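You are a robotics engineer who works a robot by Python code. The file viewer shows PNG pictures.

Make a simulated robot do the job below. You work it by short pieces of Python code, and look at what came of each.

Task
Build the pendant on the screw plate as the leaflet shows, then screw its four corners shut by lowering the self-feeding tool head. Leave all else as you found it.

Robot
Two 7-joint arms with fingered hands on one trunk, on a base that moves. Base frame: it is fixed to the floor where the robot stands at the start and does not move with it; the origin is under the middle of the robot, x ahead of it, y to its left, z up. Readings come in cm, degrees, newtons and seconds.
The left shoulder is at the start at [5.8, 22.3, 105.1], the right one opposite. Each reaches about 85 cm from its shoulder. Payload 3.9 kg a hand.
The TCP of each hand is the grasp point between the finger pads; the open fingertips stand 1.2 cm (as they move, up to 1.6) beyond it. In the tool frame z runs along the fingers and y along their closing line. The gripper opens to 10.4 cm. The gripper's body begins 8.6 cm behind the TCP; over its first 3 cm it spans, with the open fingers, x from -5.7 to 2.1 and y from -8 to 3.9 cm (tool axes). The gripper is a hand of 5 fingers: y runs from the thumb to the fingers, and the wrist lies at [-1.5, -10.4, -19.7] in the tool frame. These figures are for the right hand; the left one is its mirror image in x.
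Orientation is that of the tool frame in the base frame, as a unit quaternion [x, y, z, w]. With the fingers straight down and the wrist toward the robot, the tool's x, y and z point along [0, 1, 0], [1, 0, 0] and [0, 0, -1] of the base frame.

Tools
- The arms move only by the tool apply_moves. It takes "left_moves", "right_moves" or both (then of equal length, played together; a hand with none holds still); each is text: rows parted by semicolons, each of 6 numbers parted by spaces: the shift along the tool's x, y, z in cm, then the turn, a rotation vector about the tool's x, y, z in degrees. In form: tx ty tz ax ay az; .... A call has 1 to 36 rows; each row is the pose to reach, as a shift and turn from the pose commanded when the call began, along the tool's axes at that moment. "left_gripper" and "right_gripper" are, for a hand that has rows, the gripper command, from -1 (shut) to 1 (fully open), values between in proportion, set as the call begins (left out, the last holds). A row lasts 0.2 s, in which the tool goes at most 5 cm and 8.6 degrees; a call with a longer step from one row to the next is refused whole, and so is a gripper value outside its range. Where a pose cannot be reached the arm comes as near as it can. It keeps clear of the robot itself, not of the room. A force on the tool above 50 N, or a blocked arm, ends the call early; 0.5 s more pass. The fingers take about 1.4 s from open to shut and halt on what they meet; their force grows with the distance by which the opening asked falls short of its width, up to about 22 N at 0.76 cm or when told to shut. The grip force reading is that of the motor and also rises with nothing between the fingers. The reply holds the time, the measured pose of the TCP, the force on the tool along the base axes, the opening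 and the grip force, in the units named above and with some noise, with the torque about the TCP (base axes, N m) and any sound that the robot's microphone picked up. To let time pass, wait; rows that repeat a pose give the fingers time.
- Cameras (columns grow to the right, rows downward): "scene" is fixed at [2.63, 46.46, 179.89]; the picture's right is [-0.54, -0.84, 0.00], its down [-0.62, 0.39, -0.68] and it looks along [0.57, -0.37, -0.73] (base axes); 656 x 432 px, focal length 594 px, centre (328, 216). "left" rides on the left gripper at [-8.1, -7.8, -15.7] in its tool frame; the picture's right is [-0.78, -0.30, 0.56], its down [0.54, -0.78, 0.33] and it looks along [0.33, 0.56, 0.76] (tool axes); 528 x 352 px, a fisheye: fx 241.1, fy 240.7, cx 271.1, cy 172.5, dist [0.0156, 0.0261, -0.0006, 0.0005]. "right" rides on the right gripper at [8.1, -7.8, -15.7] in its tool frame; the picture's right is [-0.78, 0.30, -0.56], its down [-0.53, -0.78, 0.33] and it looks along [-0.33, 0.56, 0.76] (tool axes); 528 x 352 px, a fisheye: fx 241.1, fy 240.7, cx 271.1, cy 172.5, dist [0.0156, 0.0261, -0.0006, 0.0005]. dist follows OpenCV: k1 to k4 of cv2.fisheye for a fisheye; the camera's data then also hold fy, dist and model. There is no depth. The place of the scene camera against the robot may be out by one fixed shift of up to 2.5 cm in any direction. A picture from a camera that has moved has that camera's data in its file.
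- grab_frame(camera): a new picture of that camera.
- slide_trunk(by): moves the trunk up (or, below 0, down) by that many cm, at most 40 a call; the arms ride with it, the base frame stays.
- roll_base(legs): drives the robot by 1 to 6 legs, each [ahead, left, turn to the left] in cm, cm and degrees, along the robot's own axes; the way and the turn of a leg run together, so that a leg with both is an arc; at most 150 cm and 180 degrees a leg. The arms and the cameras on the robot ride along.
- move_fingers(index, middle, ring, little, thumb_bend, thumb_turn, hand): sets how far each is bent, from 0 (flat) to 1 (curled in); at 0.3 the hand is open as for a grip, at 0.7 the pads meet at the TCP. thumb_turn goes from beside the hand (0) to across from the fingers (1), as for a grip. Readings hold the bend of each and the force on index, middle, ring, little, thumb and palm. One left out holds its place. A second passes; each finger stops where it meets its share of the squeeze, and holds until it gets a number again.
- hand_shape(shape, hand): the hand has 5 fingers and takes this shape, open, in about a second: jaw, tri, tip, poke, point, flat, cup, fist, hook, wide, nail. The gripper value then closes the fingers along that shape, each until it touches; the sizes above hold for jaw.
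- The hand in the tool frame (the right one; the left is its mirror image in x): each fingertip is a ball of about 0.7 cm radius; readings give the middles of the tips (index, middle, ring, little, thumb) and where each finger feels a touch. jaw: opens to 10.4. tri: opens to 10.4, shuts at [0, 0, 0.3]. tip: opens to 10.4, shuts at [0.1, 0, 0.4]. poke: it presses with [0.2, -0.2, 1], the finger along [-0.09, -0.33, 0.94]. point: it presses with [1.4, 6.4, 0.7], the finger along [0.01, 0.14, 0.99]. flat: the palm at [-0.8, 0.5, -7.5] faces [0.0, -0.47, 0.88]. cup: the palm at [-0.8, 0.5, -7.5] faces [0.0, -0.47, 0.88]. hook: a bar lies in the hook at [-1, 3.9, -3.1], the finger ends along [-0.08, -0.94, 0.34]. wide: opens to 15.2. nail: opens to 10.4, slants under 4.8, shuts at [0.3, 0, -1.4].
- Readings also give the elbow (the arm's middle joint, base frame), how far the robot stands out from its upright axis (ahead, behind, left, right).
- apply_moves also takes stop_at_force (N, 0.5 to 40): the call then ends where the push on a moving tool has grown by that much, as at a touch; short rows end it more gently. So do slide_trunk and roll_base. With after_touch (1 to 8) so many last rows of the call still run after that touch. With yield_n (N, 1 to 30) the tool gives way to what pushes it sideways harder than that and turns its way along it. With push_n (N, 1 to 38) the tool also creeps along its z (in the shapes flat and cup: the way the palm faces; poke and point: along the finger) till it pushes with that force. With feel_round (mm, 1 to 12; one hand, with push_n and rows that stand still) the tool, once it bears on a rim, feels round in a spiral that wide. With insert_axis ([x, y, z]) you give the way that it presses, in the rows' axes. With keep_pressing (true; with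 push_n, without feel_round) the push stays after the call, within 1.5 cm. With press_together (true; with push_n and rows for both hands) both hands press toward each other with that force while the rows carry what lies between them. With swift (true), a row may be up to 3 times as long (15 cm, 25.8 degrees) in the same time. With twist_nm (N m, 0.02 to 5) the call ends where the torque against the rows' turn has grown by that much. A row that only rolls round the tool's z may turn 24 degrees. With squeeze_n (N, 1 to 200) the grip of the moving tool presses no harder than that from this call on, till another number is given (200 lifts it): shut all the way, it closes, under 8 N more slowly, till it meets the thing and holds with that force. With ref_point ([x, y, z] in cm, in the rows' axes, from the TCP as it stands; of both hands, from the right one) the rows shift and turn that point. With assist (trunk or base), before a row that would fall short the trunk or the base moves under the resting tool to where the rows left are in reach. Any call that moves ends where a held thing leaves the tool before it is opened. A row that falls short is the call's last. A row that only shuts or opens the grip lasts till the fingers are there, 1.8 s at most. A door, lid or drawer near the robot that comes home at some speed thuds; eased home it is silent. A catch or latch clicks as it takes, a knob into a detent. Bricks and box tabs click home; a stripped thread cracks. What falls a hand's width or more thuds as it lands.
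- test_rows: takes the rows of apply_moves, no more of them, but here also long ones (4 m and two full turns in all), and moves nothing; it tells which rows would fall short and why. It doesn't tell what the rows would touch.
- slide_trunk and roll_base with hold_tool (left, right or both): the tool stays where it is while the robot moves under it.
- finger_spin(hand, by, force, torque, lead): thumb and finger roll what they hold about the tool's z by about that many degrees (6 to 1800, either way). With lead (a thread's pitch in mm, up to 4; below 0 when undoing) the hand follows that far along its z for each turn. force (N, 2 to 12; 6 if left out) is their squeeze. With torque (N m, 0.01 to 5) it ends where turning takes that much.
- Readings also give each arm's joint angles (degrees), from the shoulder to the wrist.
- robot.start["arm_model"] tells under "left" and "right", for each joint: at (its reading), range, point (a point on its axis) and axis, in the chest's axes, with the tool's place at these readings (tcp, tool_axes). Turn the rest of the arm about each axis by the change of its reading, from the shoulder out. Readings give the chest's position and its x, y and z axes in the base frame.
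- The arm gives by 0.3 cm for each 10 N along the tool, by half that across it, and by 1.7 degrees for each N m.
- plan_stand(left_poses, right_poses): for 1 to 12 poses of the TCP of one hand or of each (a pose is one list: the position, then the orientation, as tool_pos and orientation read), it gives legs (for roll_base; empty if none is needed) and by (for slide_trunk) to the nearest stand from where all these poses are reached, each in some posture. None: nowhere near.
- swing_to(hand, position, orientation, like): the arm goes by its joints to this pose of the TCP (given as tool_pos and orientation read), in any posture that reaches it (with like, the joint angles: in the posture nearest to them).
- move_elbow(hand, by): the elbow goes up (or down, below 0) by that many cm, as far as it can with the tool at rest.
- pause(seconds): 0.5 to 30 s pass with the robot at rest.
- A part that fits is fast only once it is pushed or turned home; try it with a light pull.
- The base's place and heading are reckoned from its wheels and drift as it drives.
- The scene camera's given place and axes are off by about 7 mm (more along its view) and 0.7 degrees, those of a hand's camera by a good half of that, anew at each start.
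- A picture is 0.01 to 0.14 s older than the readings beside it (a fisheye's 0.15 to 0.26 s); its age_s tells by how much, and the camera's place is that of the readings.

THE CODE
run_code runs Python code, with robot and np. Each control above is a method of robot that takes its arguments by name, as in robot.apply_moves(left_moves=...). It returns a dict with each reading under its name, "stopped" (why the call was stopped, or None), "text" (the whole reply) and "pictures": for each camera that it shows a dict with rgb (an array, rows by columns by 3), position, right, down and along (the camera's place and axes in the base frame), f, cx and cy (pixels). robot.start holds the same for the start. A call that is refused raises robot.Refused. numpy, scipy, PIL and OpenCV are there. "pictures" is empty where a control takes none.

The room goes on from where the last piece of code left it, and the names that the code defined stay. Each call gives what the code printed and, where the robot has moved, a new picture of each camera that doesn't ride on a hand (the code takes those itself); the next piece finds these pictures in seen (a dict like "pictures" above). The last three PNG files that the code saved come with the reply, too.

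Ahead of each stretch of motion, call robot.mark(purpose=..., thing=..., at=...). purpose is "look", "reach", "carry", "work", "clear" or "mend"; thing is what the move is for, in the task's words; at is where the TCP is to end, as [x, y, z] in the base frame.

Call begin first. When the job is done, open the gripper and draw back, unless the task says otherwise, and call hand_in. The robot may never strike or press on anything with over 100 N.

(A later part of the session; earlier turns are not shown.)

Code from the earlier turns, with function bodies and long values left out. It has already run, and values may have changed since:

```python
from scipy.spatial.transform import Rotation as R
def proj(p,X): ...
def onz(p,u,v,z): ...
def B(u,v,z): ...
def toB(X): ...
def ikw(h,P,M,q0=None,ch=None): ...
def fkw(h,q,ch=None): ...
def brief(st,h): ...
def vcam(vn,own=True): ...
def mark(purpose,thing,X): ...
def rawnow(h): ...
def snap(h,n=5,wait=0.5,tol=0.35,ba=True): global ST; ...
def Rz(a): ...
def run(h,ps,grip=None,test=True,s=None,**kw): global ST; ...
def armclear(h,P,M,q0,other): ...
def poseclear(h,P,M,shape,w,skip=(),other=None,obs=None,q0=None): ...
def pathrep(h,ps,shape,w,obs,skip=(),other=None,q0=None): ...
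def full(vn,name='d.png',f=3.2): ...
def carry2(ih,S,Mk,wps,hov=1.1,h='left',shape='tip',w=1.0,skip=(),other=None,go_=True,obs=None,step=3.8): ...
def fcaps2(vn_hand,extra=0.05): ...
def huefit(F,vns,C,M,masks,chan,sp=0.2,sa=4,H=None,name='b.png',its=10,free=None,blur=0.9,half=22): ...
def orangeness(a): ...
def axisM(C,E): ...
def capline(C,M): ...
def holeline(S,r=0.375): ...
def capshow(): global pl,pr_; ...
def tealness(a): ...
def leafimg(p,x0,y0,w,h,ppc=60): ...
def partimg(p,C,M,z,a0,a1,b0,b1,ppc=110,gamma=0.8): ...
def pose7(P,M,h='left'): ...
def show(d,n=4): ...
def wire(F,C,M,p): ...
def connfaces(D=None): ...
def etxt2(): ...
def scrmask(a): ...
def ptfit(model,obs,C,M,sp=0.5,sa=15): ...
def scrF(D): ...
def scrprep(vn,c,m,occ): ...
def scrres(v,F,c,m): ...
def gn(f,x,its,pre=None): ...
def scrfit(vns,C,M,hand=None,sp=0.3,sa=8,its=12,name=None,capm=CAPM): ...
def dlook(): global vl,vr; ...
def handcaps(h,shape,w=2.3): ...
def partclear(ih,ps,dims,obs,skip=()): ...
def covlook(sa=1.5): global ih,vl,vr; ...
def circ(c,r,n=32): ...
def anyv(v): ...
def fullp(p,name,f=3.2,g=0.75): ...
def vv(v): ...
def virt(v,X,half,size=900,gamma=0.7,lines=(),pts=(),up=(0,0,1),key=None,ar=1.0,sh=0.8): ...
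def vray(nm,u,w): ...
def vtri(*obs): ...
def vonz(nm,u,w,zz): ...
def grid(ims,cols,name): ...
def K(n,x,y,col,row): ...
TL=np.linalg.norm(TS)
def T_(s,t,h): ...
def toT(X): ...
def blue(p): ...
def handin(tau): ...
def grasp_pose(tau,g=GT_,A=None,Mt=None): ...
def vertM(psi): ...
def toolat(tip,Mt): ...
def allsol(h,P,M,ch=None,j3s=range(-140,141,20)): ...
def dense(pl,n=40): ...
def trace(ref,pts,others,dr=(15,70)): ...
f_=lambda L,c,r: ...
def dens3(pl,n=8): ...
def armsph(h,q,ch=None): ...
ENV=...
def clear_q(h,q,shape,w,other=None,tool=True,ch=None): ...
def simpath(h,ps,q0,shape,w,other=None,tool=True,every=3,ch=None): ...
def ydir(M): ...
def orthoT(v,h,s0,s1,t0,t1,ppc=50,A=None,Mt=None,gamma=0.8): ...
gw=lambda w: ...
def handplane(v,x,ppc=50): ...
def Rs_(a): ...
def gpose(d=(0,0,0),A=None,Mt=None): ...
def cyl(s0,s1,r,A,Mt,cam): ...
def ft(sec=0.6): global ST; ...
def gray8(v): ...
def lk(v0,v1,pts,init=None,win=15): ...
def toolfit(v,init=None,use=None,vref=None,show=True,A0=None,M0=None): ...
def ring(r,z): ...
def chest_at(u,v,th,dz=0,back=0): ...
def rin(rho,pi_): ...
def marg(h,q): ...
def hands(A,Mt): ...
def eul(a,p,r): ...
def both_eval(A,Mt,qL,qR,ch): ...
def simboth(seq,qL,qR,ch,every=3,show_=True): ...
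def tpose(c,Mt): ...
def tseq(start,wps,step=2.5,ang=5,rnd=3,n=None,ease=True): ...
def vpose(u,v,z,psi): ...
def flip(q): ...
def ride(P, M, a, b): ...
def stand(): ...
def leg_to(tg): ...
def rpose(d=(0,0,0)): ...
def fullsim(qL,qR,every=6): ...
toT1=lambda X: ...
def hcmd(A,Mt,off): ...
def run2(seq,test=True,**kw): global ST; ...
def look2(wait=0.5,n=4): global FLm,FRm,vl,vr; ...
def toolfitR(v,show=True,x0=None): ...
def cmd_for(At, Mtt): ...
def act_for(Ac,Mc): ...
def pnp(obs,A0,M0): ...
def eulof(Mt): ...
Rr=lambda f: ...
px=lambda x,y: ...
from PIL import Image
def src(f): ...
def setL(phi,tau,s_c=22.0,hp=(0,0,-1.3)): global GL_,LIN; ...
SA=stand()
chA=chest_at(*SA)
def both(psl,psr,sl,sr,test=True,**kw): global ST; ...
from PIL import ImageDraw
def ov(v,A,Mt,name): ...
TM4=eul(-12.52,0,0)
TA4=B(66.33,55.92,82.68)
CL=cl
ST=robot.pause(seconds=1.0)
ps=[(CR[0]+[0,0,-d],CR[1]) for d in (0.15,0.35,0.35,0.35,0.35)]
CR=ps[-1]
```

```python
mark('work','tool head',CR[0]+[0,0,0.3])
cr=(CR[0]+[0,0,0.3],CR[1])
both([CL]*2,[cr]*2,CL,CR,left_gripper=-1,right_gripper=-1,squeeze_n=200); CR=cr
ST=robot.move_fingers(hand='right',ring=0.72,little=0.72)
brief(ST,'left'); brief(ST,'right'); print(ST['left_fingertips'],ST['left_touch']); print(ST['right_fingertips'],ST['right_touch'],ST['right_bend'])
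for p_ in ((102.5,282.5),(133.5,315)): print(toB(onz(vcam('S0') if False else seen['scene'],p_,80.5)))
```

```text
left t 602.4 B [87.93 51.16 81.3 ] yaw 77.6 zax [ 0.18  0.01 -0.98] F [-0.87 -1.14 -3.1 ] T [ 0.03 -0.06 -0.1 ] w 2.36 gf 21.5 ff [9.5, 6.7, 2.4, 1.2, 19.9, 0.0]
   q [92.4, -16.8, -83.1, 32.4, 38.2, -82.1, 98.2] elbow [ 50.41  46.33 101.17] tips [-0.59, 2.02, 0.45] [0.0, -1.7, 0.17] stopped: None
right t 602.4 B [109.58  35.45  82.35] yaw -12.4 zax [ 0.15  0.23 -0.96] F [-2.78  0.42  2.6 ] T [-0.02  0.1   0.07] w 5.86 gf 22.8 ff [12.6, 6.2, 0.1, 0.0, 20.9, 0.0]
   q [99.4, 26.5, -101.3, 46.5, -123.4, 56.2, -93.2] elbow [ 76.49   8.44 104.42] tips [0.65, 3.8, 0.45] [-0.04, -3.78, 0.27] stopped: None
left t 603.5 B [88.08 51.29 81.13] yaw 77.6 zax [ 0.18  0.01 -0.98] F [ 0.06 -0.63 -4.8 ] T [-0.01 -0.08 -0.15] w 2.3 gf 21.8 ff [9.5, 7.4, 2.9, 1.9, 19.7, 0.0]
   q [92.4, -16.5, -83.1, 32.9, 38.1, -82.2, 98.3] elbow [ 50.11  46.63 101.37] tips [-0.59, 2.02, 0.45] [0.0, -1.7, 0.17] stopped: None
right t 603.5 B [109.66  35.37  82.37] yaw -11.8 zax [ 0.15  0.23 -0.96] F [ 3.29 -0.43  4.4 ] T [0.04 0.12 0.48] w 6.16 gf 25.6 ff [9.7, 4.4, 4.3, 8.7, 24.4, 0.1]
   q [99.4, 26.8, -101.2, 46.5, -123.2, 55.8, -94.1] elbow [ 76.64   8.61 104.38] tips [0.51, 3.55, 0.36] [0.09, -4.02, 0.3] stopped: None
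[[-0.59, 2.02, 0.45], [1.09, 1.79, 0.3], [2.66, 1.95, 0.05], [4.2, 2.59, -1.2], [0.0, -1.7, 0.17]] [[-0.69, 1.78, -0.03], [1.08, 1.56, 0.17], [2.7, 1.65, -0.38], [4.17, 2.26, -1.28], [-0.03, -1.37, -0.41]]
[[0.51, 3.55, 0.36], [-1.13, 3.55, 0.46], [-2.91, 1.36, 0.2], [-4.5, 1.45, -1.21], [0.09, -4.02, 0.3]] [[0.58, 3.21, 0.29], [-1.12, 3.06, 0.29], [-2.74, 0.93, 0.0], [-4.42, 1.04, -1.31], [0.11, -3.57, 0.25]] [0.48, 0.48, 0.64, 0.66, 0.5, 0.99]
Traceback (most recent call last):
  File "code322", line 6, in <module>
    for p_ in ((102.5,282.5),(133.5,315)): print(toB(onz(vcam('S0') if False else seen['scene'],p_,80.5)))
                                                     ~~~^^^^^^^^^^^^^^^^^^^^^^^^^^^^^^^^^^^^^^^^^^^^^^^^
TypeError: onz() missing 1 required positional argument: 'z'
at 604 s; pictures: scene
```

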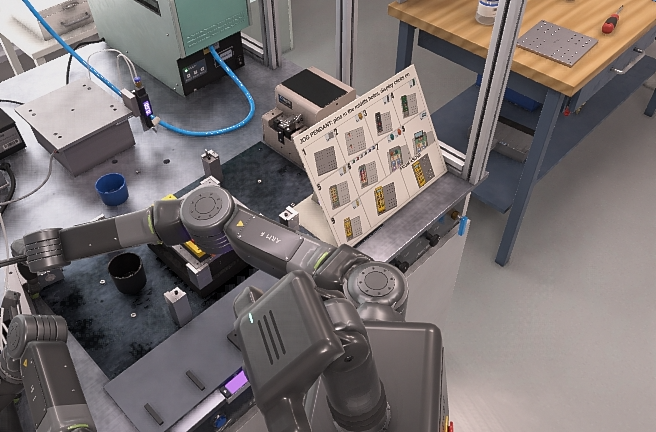

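```python
print([toB(onz(seen['scene'],p_[0],p_[1],80.5)) for p_ in ((102.5,282.5),(133.5,315))])
THING='tool head'
mark('carry','tool head',CR[0]-TM4[:,0]*29)
ps=[(CR[0]-TM4[:,0]*d,CR[1]) for d in (0.3,0.6,0.9,0.9,0.9)]
run('right',ps,s=CR,stop_at_force=26); CR=ps[-1]
brief(ST,'left'); print(ST['right_fingertips'],ST['right_bend']); print(np.round(np.array(ST['right_contact_force'])@TM4,1),np.round(np.array(ST['left_contact_force'])@TM4,1))
```

```text
[array([97.52, 25.58, 80.5 ]), array([86.13, 25.45, 80.5 ])]
right t 604.8 B [109.25  35.16  82.23] yaw -12.1 zax [ 0.16  0.22 -0.96] F [ 9.59 -4.31  4.  ] T [0.03 0.14 0.44] w 6.14 gf 27.1 ff [12.2, 5.8, 5.0, 9.2, 21.7, 0.0]
   q [99.8, 28.0, -101.7, 49.7, -124.4, 57.0, -91.8] elbow [ 76.73   7.62 104.66] tips [0.45, 3.7, 0.38] [0.09, -4.02, 0.3] stopped: None
left t 604.8 B [87.88 51.55 81.24] yaw 77.7 zax [ 0.18  0.01 -0.98] F [-3.65  3.38 -3.7 ] T [-0.03 -0.06 -0.13] w 2.3 gf 22.0 ff [9.7, 10.3, 3.4, 2.8, 18.7, 0.1]
   q [92.4, -16.0, -83.1, 33.6, 38.1, -82.5, 98.4] elbow [ 50.7   47.22 101.11] tips [-0.59, 2.02, 0.45] [0.15, -1.58, 0.16] stopped: None
[[0.45, 3.7, 0.38], [-1.13, 3.55, 0.46], [-2.91, 1.36, 0.2], [-4.5, 1.45, -1.21], [0.09, -4.02, 0.3]] [0.47, 0.48, 0.64, 0.66, 0.51, 0.99]
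[10.3 -2.1  4. ] [-4.3  2.5 -3.7]
at 605 s; pictures: scene
```

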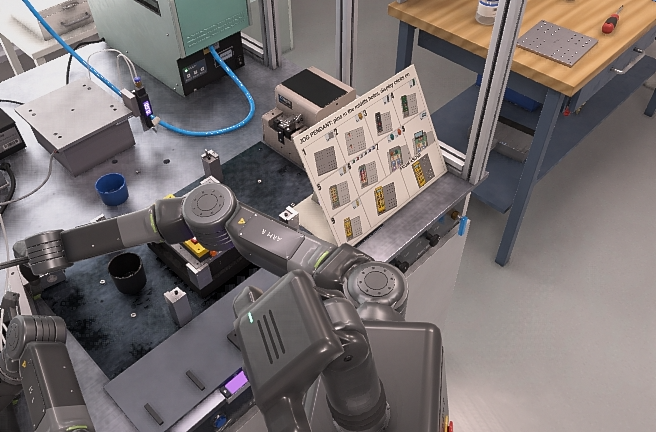

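```python
ps=[(CR[0]-TM4[:,0]*d,CR[1]) for d in (0.45,0.9,1.3,1.3,1.3,1.3)]
run('right',ps,s=CR); CR=ps[-1]
brief(ST,'left'); print(ST['right_fingertips'],ST['right_bend']); print(np.round(np.array(ST['right_contact_force'])@TM4,1),np.round(np.array(ST['left_contact_force'])@TM4,1)); print(ST['left_fingertips'],ST['left_touch'])
```

```text
right t 606.1 B [108.1   34.97  82.32] yaw -12.5 zax [ 0.16  0.22 -0.96] F [17.06 -9.38  1.4 ] T [0.05 0.13 0.4 ] w 6.19 gf 28.6 ff [14.1, 6.9, 6.0, 10.6, 19.3, 0.0]
   q [100.4, 29.4, -102.3, 54.0, -126.0, 58.9, -88.6] elbow [ 76.79   6.79 104.86] tips [0.35, 3.9, 0.36] [0.15, -3.83, 0.27] stopped: None
left t 606.1 B [87.61 51.83 81.24] yaw 77.9 zax [ 0.17  0.01 -0.98] F [-9.58  8.41 -3.3 ] T [-0.07 -0.12 -0.24] w 2.28 gf 22.0 ff [9.6, 13.4, 3.2, 3.6, 17.7, 0.0]
   q [92.4, -15.5, -83.1, 34.2, 38.0, -82.8, 98.5] elbow [ 50.16  47.19 101.22] tips [-0.59, 2.02, 0.45] [0.18, -1.58, 0.21] stopped: None
[[0.35, 3.9, 0.36], [-1.28, 3.76, 0.41], [-2.86, 1.58, 0.11], [-4.54, 1.44, -1.18], [0.15, -3.83, 0.27]] [0.46, 0.46, 0.63, 0.65, 0.53, 0.99]
[18.7 -5.5  1.4] [-11.2   6.1  -3.3]
[[-0.59, 2.02, 0.45], [1.09, 1.78, 0.36], [2.82, 2.18, 0.08], [4.28, 2.91, -1.19], [0.18, -1.58, 0.21]] [[-0.67, 1.82, -0.13], [1.21, 1.55, 0.43], [2.75, 1.82, -0.37], [4.29, 2.54, -1.48], [0.23, -1.27, -0.4]]
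at 606 s; pictures: scene
```

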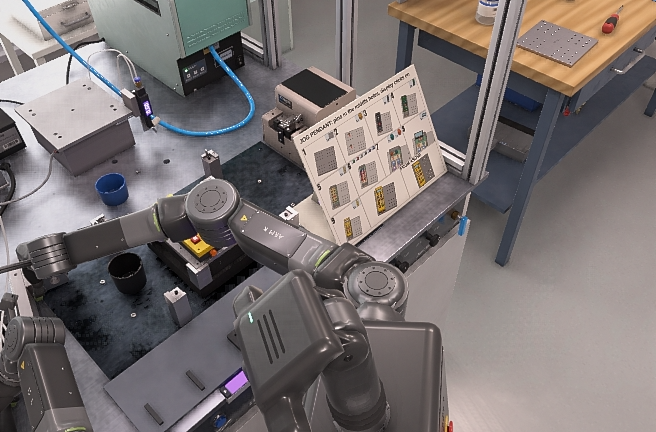

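```python
qL=np.array(ST['left_joint angles']); qR=np.array(ST['right_joint angles'])
ENV['postCL']=((61,59.3,0),(64.5,64,200)); ENV['wallL']=((61,60.5,0),(125,66,200)); ENV['bench']=((60.7,-60,0),(160,66,80.4))
def atneck(u,v,z,Mt,s=24): return B(u,v,z)-Mt[:,0]*s,Mt
A5=TA4-TM4[:,0]*1.2
OV=atneck(60.3,51,82.7,eul(-3,0,0))
setL(3,10,22.2,(0,0,-1.3))
seq=tseq((A5,TM4),[OV]); a=simboth(seq,qL,qR,chA,3); print(a[2:4]); qLo,qRo=a[:2]
print('elbow',toB(fkw('left',qLo,chA)[2][3]))
for tau in (0,10,20):
  for phi in (-20,-10,0,10):
    setL(phi,tau,22.0,(0,0,-4)); (Pl,Ml),_=hands(*OV); q,e=ikw('left',Pl,Ml,qLo,chA); print(tau,phi,np.round(q).astype(int),round(e,1))
```

```text
0 tip [125  43  83] L [ 92 -11 -83  45  38 -87 102] 0.0 R [ 100   28 -102   53 -125   59  -89] 0.0 {'Tbench': -0.3, 'TpostCL': 1.5, 'TwallL': 2.7}
3 tip [118  45  83] L [  89    3  -83   74   38 -100  113] 0.0 R [ 102   33 -103   74 -130   66  -78] 0.0 {'Tbench': -0.3, 'TpostCL': 3.0, 'LR': 3.3}
6 tip [111  46  83] L [  87   13  -83   94   39 -110  122] 0.0 R [ 103   35 -104   89 -133   73  -69] 0.0 {'Tbench': -0.3, 'Ttray': 3.2, 'LR': 3.3}
9 tip [104  48  83] L [  96   21  -95  111   51 -111  139] 0.0 R [ 104   35 -104  100 -135   80  -62] 0.0 {'Tbench': -0.3, 'Ttray': 2.9, 'LR': 3.3}
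12 tip [99 49 83] L [  98   25  -98  121   55 -113  147] 0.0 R [ 104   33 -104  107 -135   85  -57] 0.0 {'Tbench': -0.3, 'Ttray': 1.2, 'TpostCL': 2.1}
(np.float64(2.0513108618476963), np.float64(0.01730199471104413))
elbow [ 37.26  65.51 103.58]
0 -20 [  94   31  -90  112   72 -101  132] 0.0
0 -10 [  95   27  -94  114   66 -106  137] 0.0
0 0 [  96   23  -98  114   61 -112  141] 0.0
0 10 [ 103   17 -109  114   61 -113  148] 0.0
10 -20 [ 92  35 -89 118  65 -96 139] 0.0
10 -10 [  94   31  -94  119   58 -102  143] 0.0
10 0 [  95   26  -99  120   53 -109  147] 0.0
10 10 [  99   21 -107  119   51 -113  152] 0.0
20 -20 [ 90  38 -90 123  56 -92 147] 0.0
20 -10 [ 92  34 -95 125  50 -99 150] 0.0
20 0 [  94   29 -100  125   44 -106  153] 0.0
20 10 [  95   24 -106  124   39 -113  156] 0.0
at 606 s; pictures: none, as the robot has not moved
```

```python
import itertools,time
def ikseq(seq,qL,qR,ch):
    mm=99;me=0;Q=[]
    for A,Mt in seq:
        (Pl,Ml),(Pr,Mr)=hands(A,Mt); qL,el=ikw('left',Pl,Ml,qL,ch); qR,er=ikw('right',Pr,Mr,qR,ch); me=max(me,el,er); mm=min(mm,marg('left',qL),marg('right',qR)); Q.append((qL,qR))
    return qL,qR,mm,me,Q
def rideT(T,a,b):
    Rr=Rz(b[2]-a[2]); return B(b[0],b[1],0)+Rr@(T[0]-B(a[0],a[1],0)),Rr@T[1]
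HL=[(83.28,10.02),(83.29,5.41),(99.30,5.49),(99.28,10.10)]
def trunkup(T,qL,qR,st,dz0,dz1):
    for dz in np.linspace(dz0,dz1,5): qL,qR,mm,me,_=ikseq([T],qL,qR,chest_at(*st,dz=dz))
    return qL,qR
def plan(phi,tau,dz,psiA,SB,mid=(35,-22,12),verbose=False):
    setL(phi,tau,22.0,(0,0,-4))
    ql,qr=trunkup(OV,qLo,qRo,SA,0,dz); ch=chest_at(*SA,dz=dz)
    psiB=psiA+SB[2]-SA[2]
    TB=vpose(*HL[0],96,psiB); TV=rideT(TB,SB,SA)
    tipV=toB(TV[0]+TV[1][:,0]*TL); tip0=toB(OV[0]+OV[1][:,0]*TL)
    def tp(f,z,Mt): p=tip0*(1-f)+tipV*f; return toolat(B(p[0],p[1],z),Mt),Mt
    w0=(OV[0]+[0,0,1.5],OV[1])
    w1=tp(0.25,84,eul(-12,15,2)); w2=tp(0.6,85,eul(mid[1],mid[0]+10,mid[2])); w3=tp(1,87,TV[1])
    seq=tseq(OV,[w0,w1,w2,w3,TV],step=3.5,ang=7)
    if verbose: a=simboth(seq,ql,qr,ch,2); print(a[2:4],{k:round(v,1) for k,v in a[4].items() if v<5})
    ql,qr,m1,e1,Q=ikseq(seq,ql,qr,ch)
    chb=chest_at(*SB,dz=dz)
    seq=tseq(TB,[vpose(*HL[0],92,psiB)]+[vpose(*h_,92,psiB) for h_ in HL[1:]],step=4)
    if verbose: a=simboth(seq,ql,qr,chb,2); print(a[2:4],{k:round(v,1) for k,v in a[4].items() if v<5})
    ql,qr,m2,e2,Q=ikseq(seq,ql,qr,chb)
    return round(m1,1),round(e1,1),round(m2,1),round(e2,1),np.round(tipV[:2]).tolist()
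t0=time.time(); print(plan(0,10,15,245,(27,12,0),verbose=True)); print(time.time()-t0)
```

```text
0 tip [99 49 84] L [  83   23 -110  109   38  -98  150] 0.0 R [  90   28 -111   98 -149   77  -48] 0.0 {'Tbench': 0.9, 'Ttray': 1.6, 'TpostCL': 1.9}
2 tip [95 49 84] L [  93   31 -108  118   48 -102  136] 0.0 R [  91   27 -105  101 -138   82  -45] 0.0 {'TpostCL': -1.2, 'TwallL': -0.1, 'Ttray': 2.9}
4 tip [91 48 84] L [ 104   33 -106  120   58 -108  121] 0.0 R [  91   28  -98  105 -129   83  -39] 0.0 {'TpostCL': -3.0, 'TwallL': -1.8, 'Tbench': 3.3}
6 tip [88 48 84] L [ 118   28 -110  116   68 -112  107] 0.0 R [  89   31  -92  108 -122   81  -33] 0.0 {'TpostCL': -2.8, 'TwallL': -2.3, 'LT': 1.4}
8 tip [84 48 85] L [ 130   22 -115  110   74 -111   91] 0.0 R [  88   32  -86  112 -117   79  -24] 0.0 {'TwallL': -2.3, 'TpostCL': -1.8, 'LT': 1.0}
10 tip [83 46 85] L [ 134   19 -116  109   69 -109   79] 0.0 R [  85   33  -85  117 -123   78   -8] 0.0 {'TpostCL': -1.2, 'TwallL': -1.0, 'LR': 3.8}
12 tip [81 45 85] L [ 137   16 -117  108   62 -104   69] 0.0 R [  81   32  -83  121 -130   79    9] 0.0 {'TpostCL': -1.7, 'TwallL': -0.8, 'LR': 3.8}
14 tip [80 44 85] L [ 139   14 -118  108   57  -98   59] 0.0 R [  78   28  -82  123 -138   83   25] 0.0 {'TpostCL': -2.5, 'TwallL': -1.8, 'LR': 3.8}
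16 tip [78 44 85] L [ 141   12 -118  107   51  -91   50] 0.0 R [  75   23  -80  123 -145   88   40] 0.0 {'TpostCL': -1.9, 'TwallL': -0.7, 'LR': 3.8}
18 tip [76 45 86] L [ 143   12 -118  107   47  -82   42] 0.0 R [  73   17  -78  121 -151   93   52] 0.0 {'TwallL': 3.1, 'TpostCL': 3.4, 'LR': 3.8}
20 tip [75 46 86] L [ 145   12 -118  107   43  -73   34] 0.0 R [  72   10  -76  116 -157   98   63] 0.0 {'LR': 3.8, 'TpostCL': 4.7, 'Tbench': 5.7}
22 tip [74 48 89] L [ 148   12 -117  106   44  -65   25] 0.0 R [  74    5  -72  113 -158  103   68] 0.0 {'TpostCL': 2.6, 'LR': 3.8, 'TwallL': 3.8}
24 tip [74 48 95] L [ 152   13 -114  100   52  -61   16] 0.0 R [  80    2  -66  112 -152  108   66] 0.0 {'TpostCL': 2.6, 'TwallL': 3.7, 'LR': 3.8}
25 tip [74 48 96] L [ 153   13 -114   99   54  -61   15] 0.0 R [  81    1  -65  112 -151  109   66] 0.0 {'TpostCL': 2.6, 'TwallL': 3.7, 'LR': 3.8}
(np.float64(2.71387626045842), np.float64(0.01904873943400198)) {'Tbench': np.float64(0.9), 'Ttray': np.float64(1.6), 'TwallL': np.float64(-2.4), 'TpostCL': np.float64(-3.3), 'LR': np.float64(3.7), 'LT': np.float64(0.7)}
0 tip [83 10 94] L [ 152   13 -115  101   51  -62   18] 0.0 R [  79    2  -67  112 -153  108   66] 0.0 {'Tpend': 1.3, 'LR': 3.8, 'Tfixt': 4.8}
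2 tip [85  6 92] L [ 148    5 -115   95   50  -63   20] 0.0 R [  76   11  -67  117 -153  104   64] 0.0 {'Tpend': -0.9, 'Tfixt': 2.5, 'LR': 3.8}
4 tip [92  5 92] L [ 141    2 -117   78   49  -53   13] 0.0 R [  78   11  -65  103 -151   92   57] 0.0 {'Tpend': -0.9, 'Tfixt': 2.5, 'LR': 3.7}
6 tip [99  7 92] L [ 135   -2 -119   61   51  -44    4] 0.0 R [  81    7  -64   87 -150   83   50] 0.0 {'Tpend': -0.9, 'Tfixt': 2.5, 'LR': 3.7}
8 tip [99 10 92] L [ 135    3 -120   65   50  -42    5] 0.0 R [  82    2  -65   80 -151   81   51] 0.0 {'Tpend': -0.9, 'Tfixt': 2.5, 'LR': 3.8}
(np.float64(7.27836503958757), np.float64(0.01681075877145534)) {'Tfixt': np.float64(2.6), 'Tpend': np.float64(-0.9), 'LR': np.float64(3.7)}
(np.float64(2.7), np.float64(0.0), np.float64(7.3), np.float64(0.0), [74.0, 48.0])
0.7323155403137207
at 606 s; pictures: none, as the robot has not moved
```

```python
sc_=seen['scene']
im=Image.fromarray(sc_['rgb']).crop((0,250,260,432)).resize((1300,910),Image.LANCZOS); d=ImageDraw.Draw(im)
def pp(X): p=proj(sc_,X); return ((p[0]+.5)*5,(p[1]-250+.5)*5)
for u,v in ((78,37.5),(63.3,37.5),(78,20),(60.7,37.5),(60.7,50),(78,45),(70,45)):
    x,y=pp(B(u,v,81.1)); d.ellipse([x-4,y-4,x+4,y+4],outline=(255,0,0)); d.text((x+5,y),f'{u},{v}',fill=(255,255,0))
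for s_,t_ in ((44.2,-17.5),(47.7,-17.5),(43.4,-12.2),(28,-9.6),(50,-9.6),(62.6,0)):
    x,y=pp(OV[0]+OV[1]@[s_,t_,-2.3]); d.ellipse([x-4,y-4,x+4,y+4],outline=(0,255,0))
im.save('a.png')
```

```text
at 606 s; pictures: a.png
```

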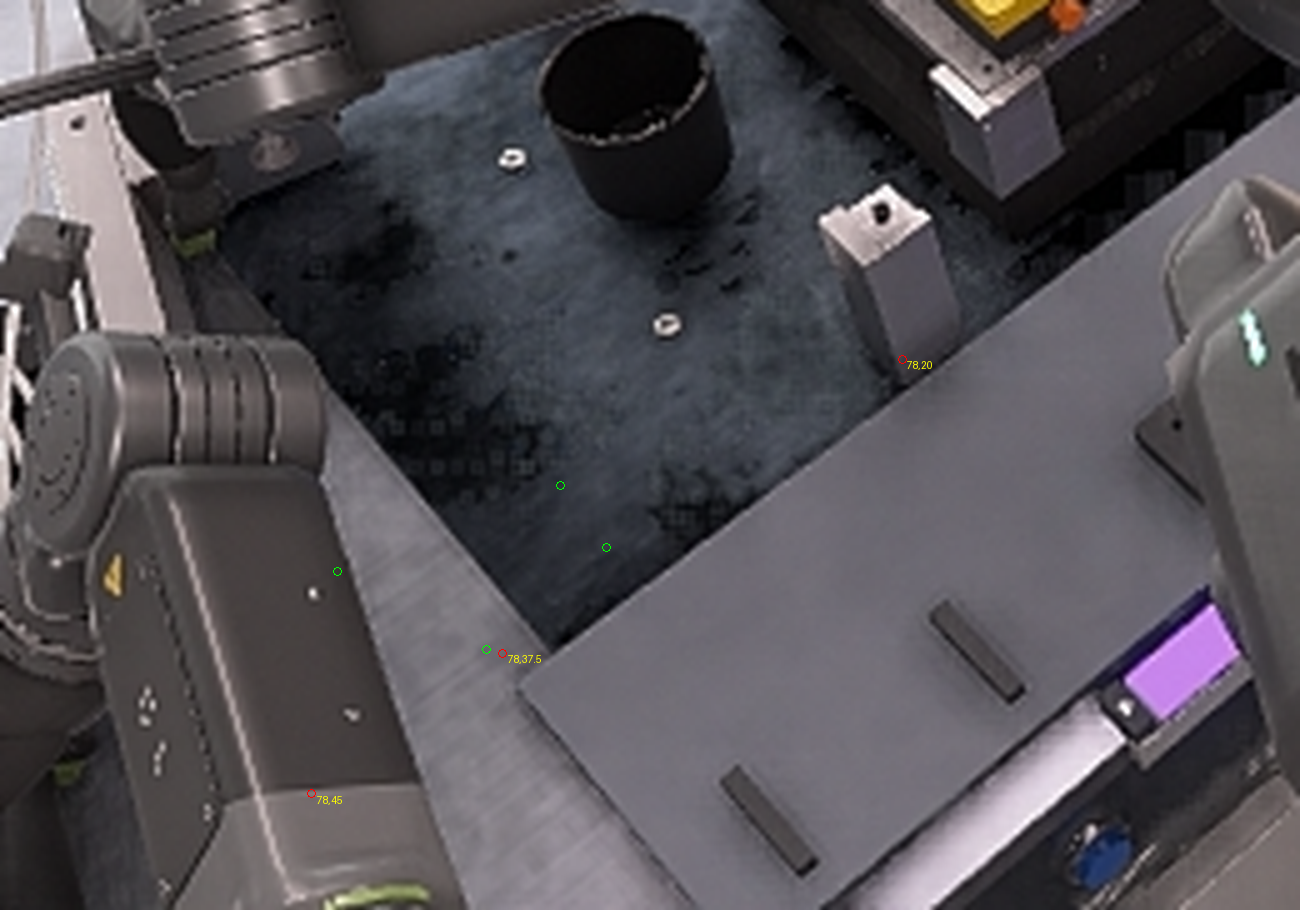

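```python
def relof(Pose,T): return ((Pose[0]-T[0])@T[1],T[1].T@Pose[1])
def absof(Rel,T): return (T[0]+T[1]@Rel[0],T[1]@Rel[1])
def mixrel(a,b,f): return (a[0]*(1-f)+b[0]*f,a[1]@R.from_rotvec(f*R.from_matrix(a[1].T@b[1]).as_rotvec()).as_matrix())
def mv2(seq,new=None,k=None,**kw):
    """both hands follow the command frame TC; REL -> new over the first k rows"""
    global TC,REL
    new=new or REL; n=len(seq); k=k or n
    ps={h:[absof(mixrel(REL[h],new[h],min(1,(i+1)/k)),T) for i,T in enumerate(seq)] for h in REL}
    both(ps['left'],ps['right'],absof(REL['left'],TC),absof(REL['right'],TC),**kw)
    if ST['stopped'] is None: TC=seq[-1]; REL={h:new[h] for h in new}
    else: print('STOPPED: reset TC/REL')
    print('sth FL',np.round(np.array(ST['left_contact_force'])@TC[1],1),'FR',np.round(np.array(ST['right_contact_force'])@TC[1],1),'TL',np.round(np.array(ST['left_ft_torque'])@TC[1],2),'TR',np.round(np.array(ST['right_ft_torque'])@TC[1],2))
TC=(TA4-TM4[:,0]*1.0,TM4)
REL={'left':relof(CL,TC),'right':relof(CR,TC)}
new={'left':relof((CL[0]+[0,0,0.5],CL[1]),(TA4,TM4)),'right':relof((CR[0]+TM4[:,0]*1.9+[0,0,0.7],CR[1]),(TA4,TM4))}
print(REL['left'][0],REL['right'][0],new['left'][0],new['right'][0])
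OV=atneck(60.2,51,82.68,eul(-3,0,0))
seq=tseq(TC,[OV],step=1.6); print(len(seq))
mark('carry','tool head',absof(new['left'],OV)[0])
mv2(seq,new,k=3)
print(ST['left_fingertips'],ST['left_touch'])
```

```text
[23.08  0.23 -1.23] [ 45.57 -10.66  -0.21] [22.08  0.23 -0.73] [ 46.47 -10.66   0.49]
19
left t 610.4 B [58.5  51.41 82.55] yaw 86.5 zax [ 0.18  0.04 -0.98] F [ 4.86  7.   -6.6 ] T [-0.14  0.16 -0.31] w 2.24 gf 21.8 ff [12.3, 3.9, 1.7, 5.4, 14.5, 0.0]
   q [106.7, 24.6, -104.3, 123.0, 60.8, -107.3, 151.4] elbow [ 37.11  65.74 108.21] tips [-0.59, 2.16, 0.42] [-0.06, -1.06, 0.12] stopped: None
right t 610.4 B [82.1  38.82 82.59] yaw -2.8 zax [ 0.1   0.24 -0.96] F [ 6.19 -9.39  0.  ] T [0.   0.73 0.4 ] w 6.21 gf 27.4 ff [13.5, 5.1, 3.6, 8.7, 24.4, 0.0]
   q [104.1, 33.7, -103.3, 108.0, -134.0, 85.3, -57.6] elbow [ 77.03   4.56 106.71] tips [0.44, 3.64, 0.45] [0.17, -3.98, 0.34] stopped: None
['the left forearm leant on something, up to 8 N']
sth FL [ 4.5  7.2 -6.6] FR [ 6.7 -9.1  0. ] TL [-0.15  0.16 -0.31] TR [-0.04  0.73  0.4 ]
[[-0.59, 2.16, 0.42], [1.12, 1.67, 0.27], [2.68, 1.79, -0.03], [4.17, 2.92, -1.23], [-0.06, -1.06, 0.12]] [[-0.66, 2.19, -0.46], [1.0, 1.61, -0.35], [2.77, 1.95, -0.89], [4.62, 2.91, -2.97], [-0.11, -1.02, -0.78]]
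at 611 s; pictures: scene
```

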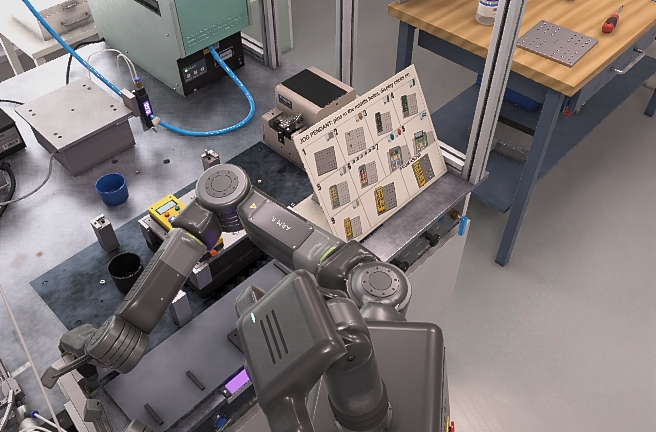

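```python
vl=snap('left',n=2,wait=0.5,ba=False); vr=snap('right',n=2,wait=0,ba=False); print(ST['text'][:600])
brief(ST,'left'); brief(ST,'right'); etxt2()
ov(vl,*TC,'a.png'); ov(vr,*TC,'b.png')
Image.fromarray(seen['scene']['rgb']).crop((0,200,260,432)).resize((1300,1160),Image.LANCZOS).save('c.png')
```

```text
L247 landmarks 0 TCP [58.46 51.47 82.59] yaw 86.53 zax [0.1813, 0.0421] VD None F [ 5.97  7.37 -6.8 ] w 2.25
R248 landmarks 0 TCP [82.21 38.82 82.67] yaw -2.92 zax [0.0941, 0.2426] VD None F [ 6.56 -8.65  0.2 ] w 6.21
time: 611.0
left_tool_pos: [45.7, 63.06, 82.64]
left_orientation: [-0.079, 0.992, 0.034, 0.088]
left_contact_force: [4.2, 8.5, -6.8]
left_mean force: [3.74, 8.32, -5.8]
left_ft_torque: [-0.14, 0.12, -0.31]
left_grip_width: 2.25
left_grasp_force: 22.3
left_shape: wide
left_bend: [0.6, 0.64, 0.63, 0.55, 0.63, 1.0]
left_finger forces: [12.2, 3.9, 2.2, 5.0, 14.5, 0.0]
left_fingertips: [[-0.6, 2.08, 0.38], [1.06, 1.49, 0.26], [2.68, 1.79, -0.03], [4.17, 2.92, -1.23], [-0.06, -1.06, 0.12]]
left_touch: [[-0.64, 2.15, -0.49], [0.94, 1.55, -0.42], [2.65, 2.11, -0.92], [4.5, 2.9, -3.02], [-0.14, -0.87, 
left t 611.0 B [58.45 51.47 82.64] yaw 86.7 zax [ 0.18  0.04 -0.98] F [ 5.97  7.37 -6.8 ] T [-0.11  0.15 -0.31] w 2.25 gf 22.3 ff [12.2, 3.9, 2.2, 5.0, 14.5, 0.0]
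   q [106.6, 24.6, -104.4, 122.9, 60.7, -107.3, 151.5] elbow [ 37.04  65.64 108.24] tips [-0.6, 2.08, 0.38] [-0.06, -1.06, 0.12] stopped: None
right t 611.0 B [82.08 38.81 82.57] yaw -3.0 zax [ 0.09  0.24 -0.97] F [ 6.56 -8.65  0.2 ] T [-0.    0.72  0.42] w 6.21 gf 27.7 ff [13.5, 5.1, 3.5, 8.9, 24.2, 0.1]
   q [104.1, 33.7, -103.3, 108.0, -134.0, 85.3, -57.6] elbow [ 77.03   4.26 106.65] tips [0.44, 3.64, 0.45] [0.17, -3.98, 0.34] stopped: None
['the left forearm leant on something, up to 7 N']
at 611 s; pictures: scene, a.png, b.png, c.png
```

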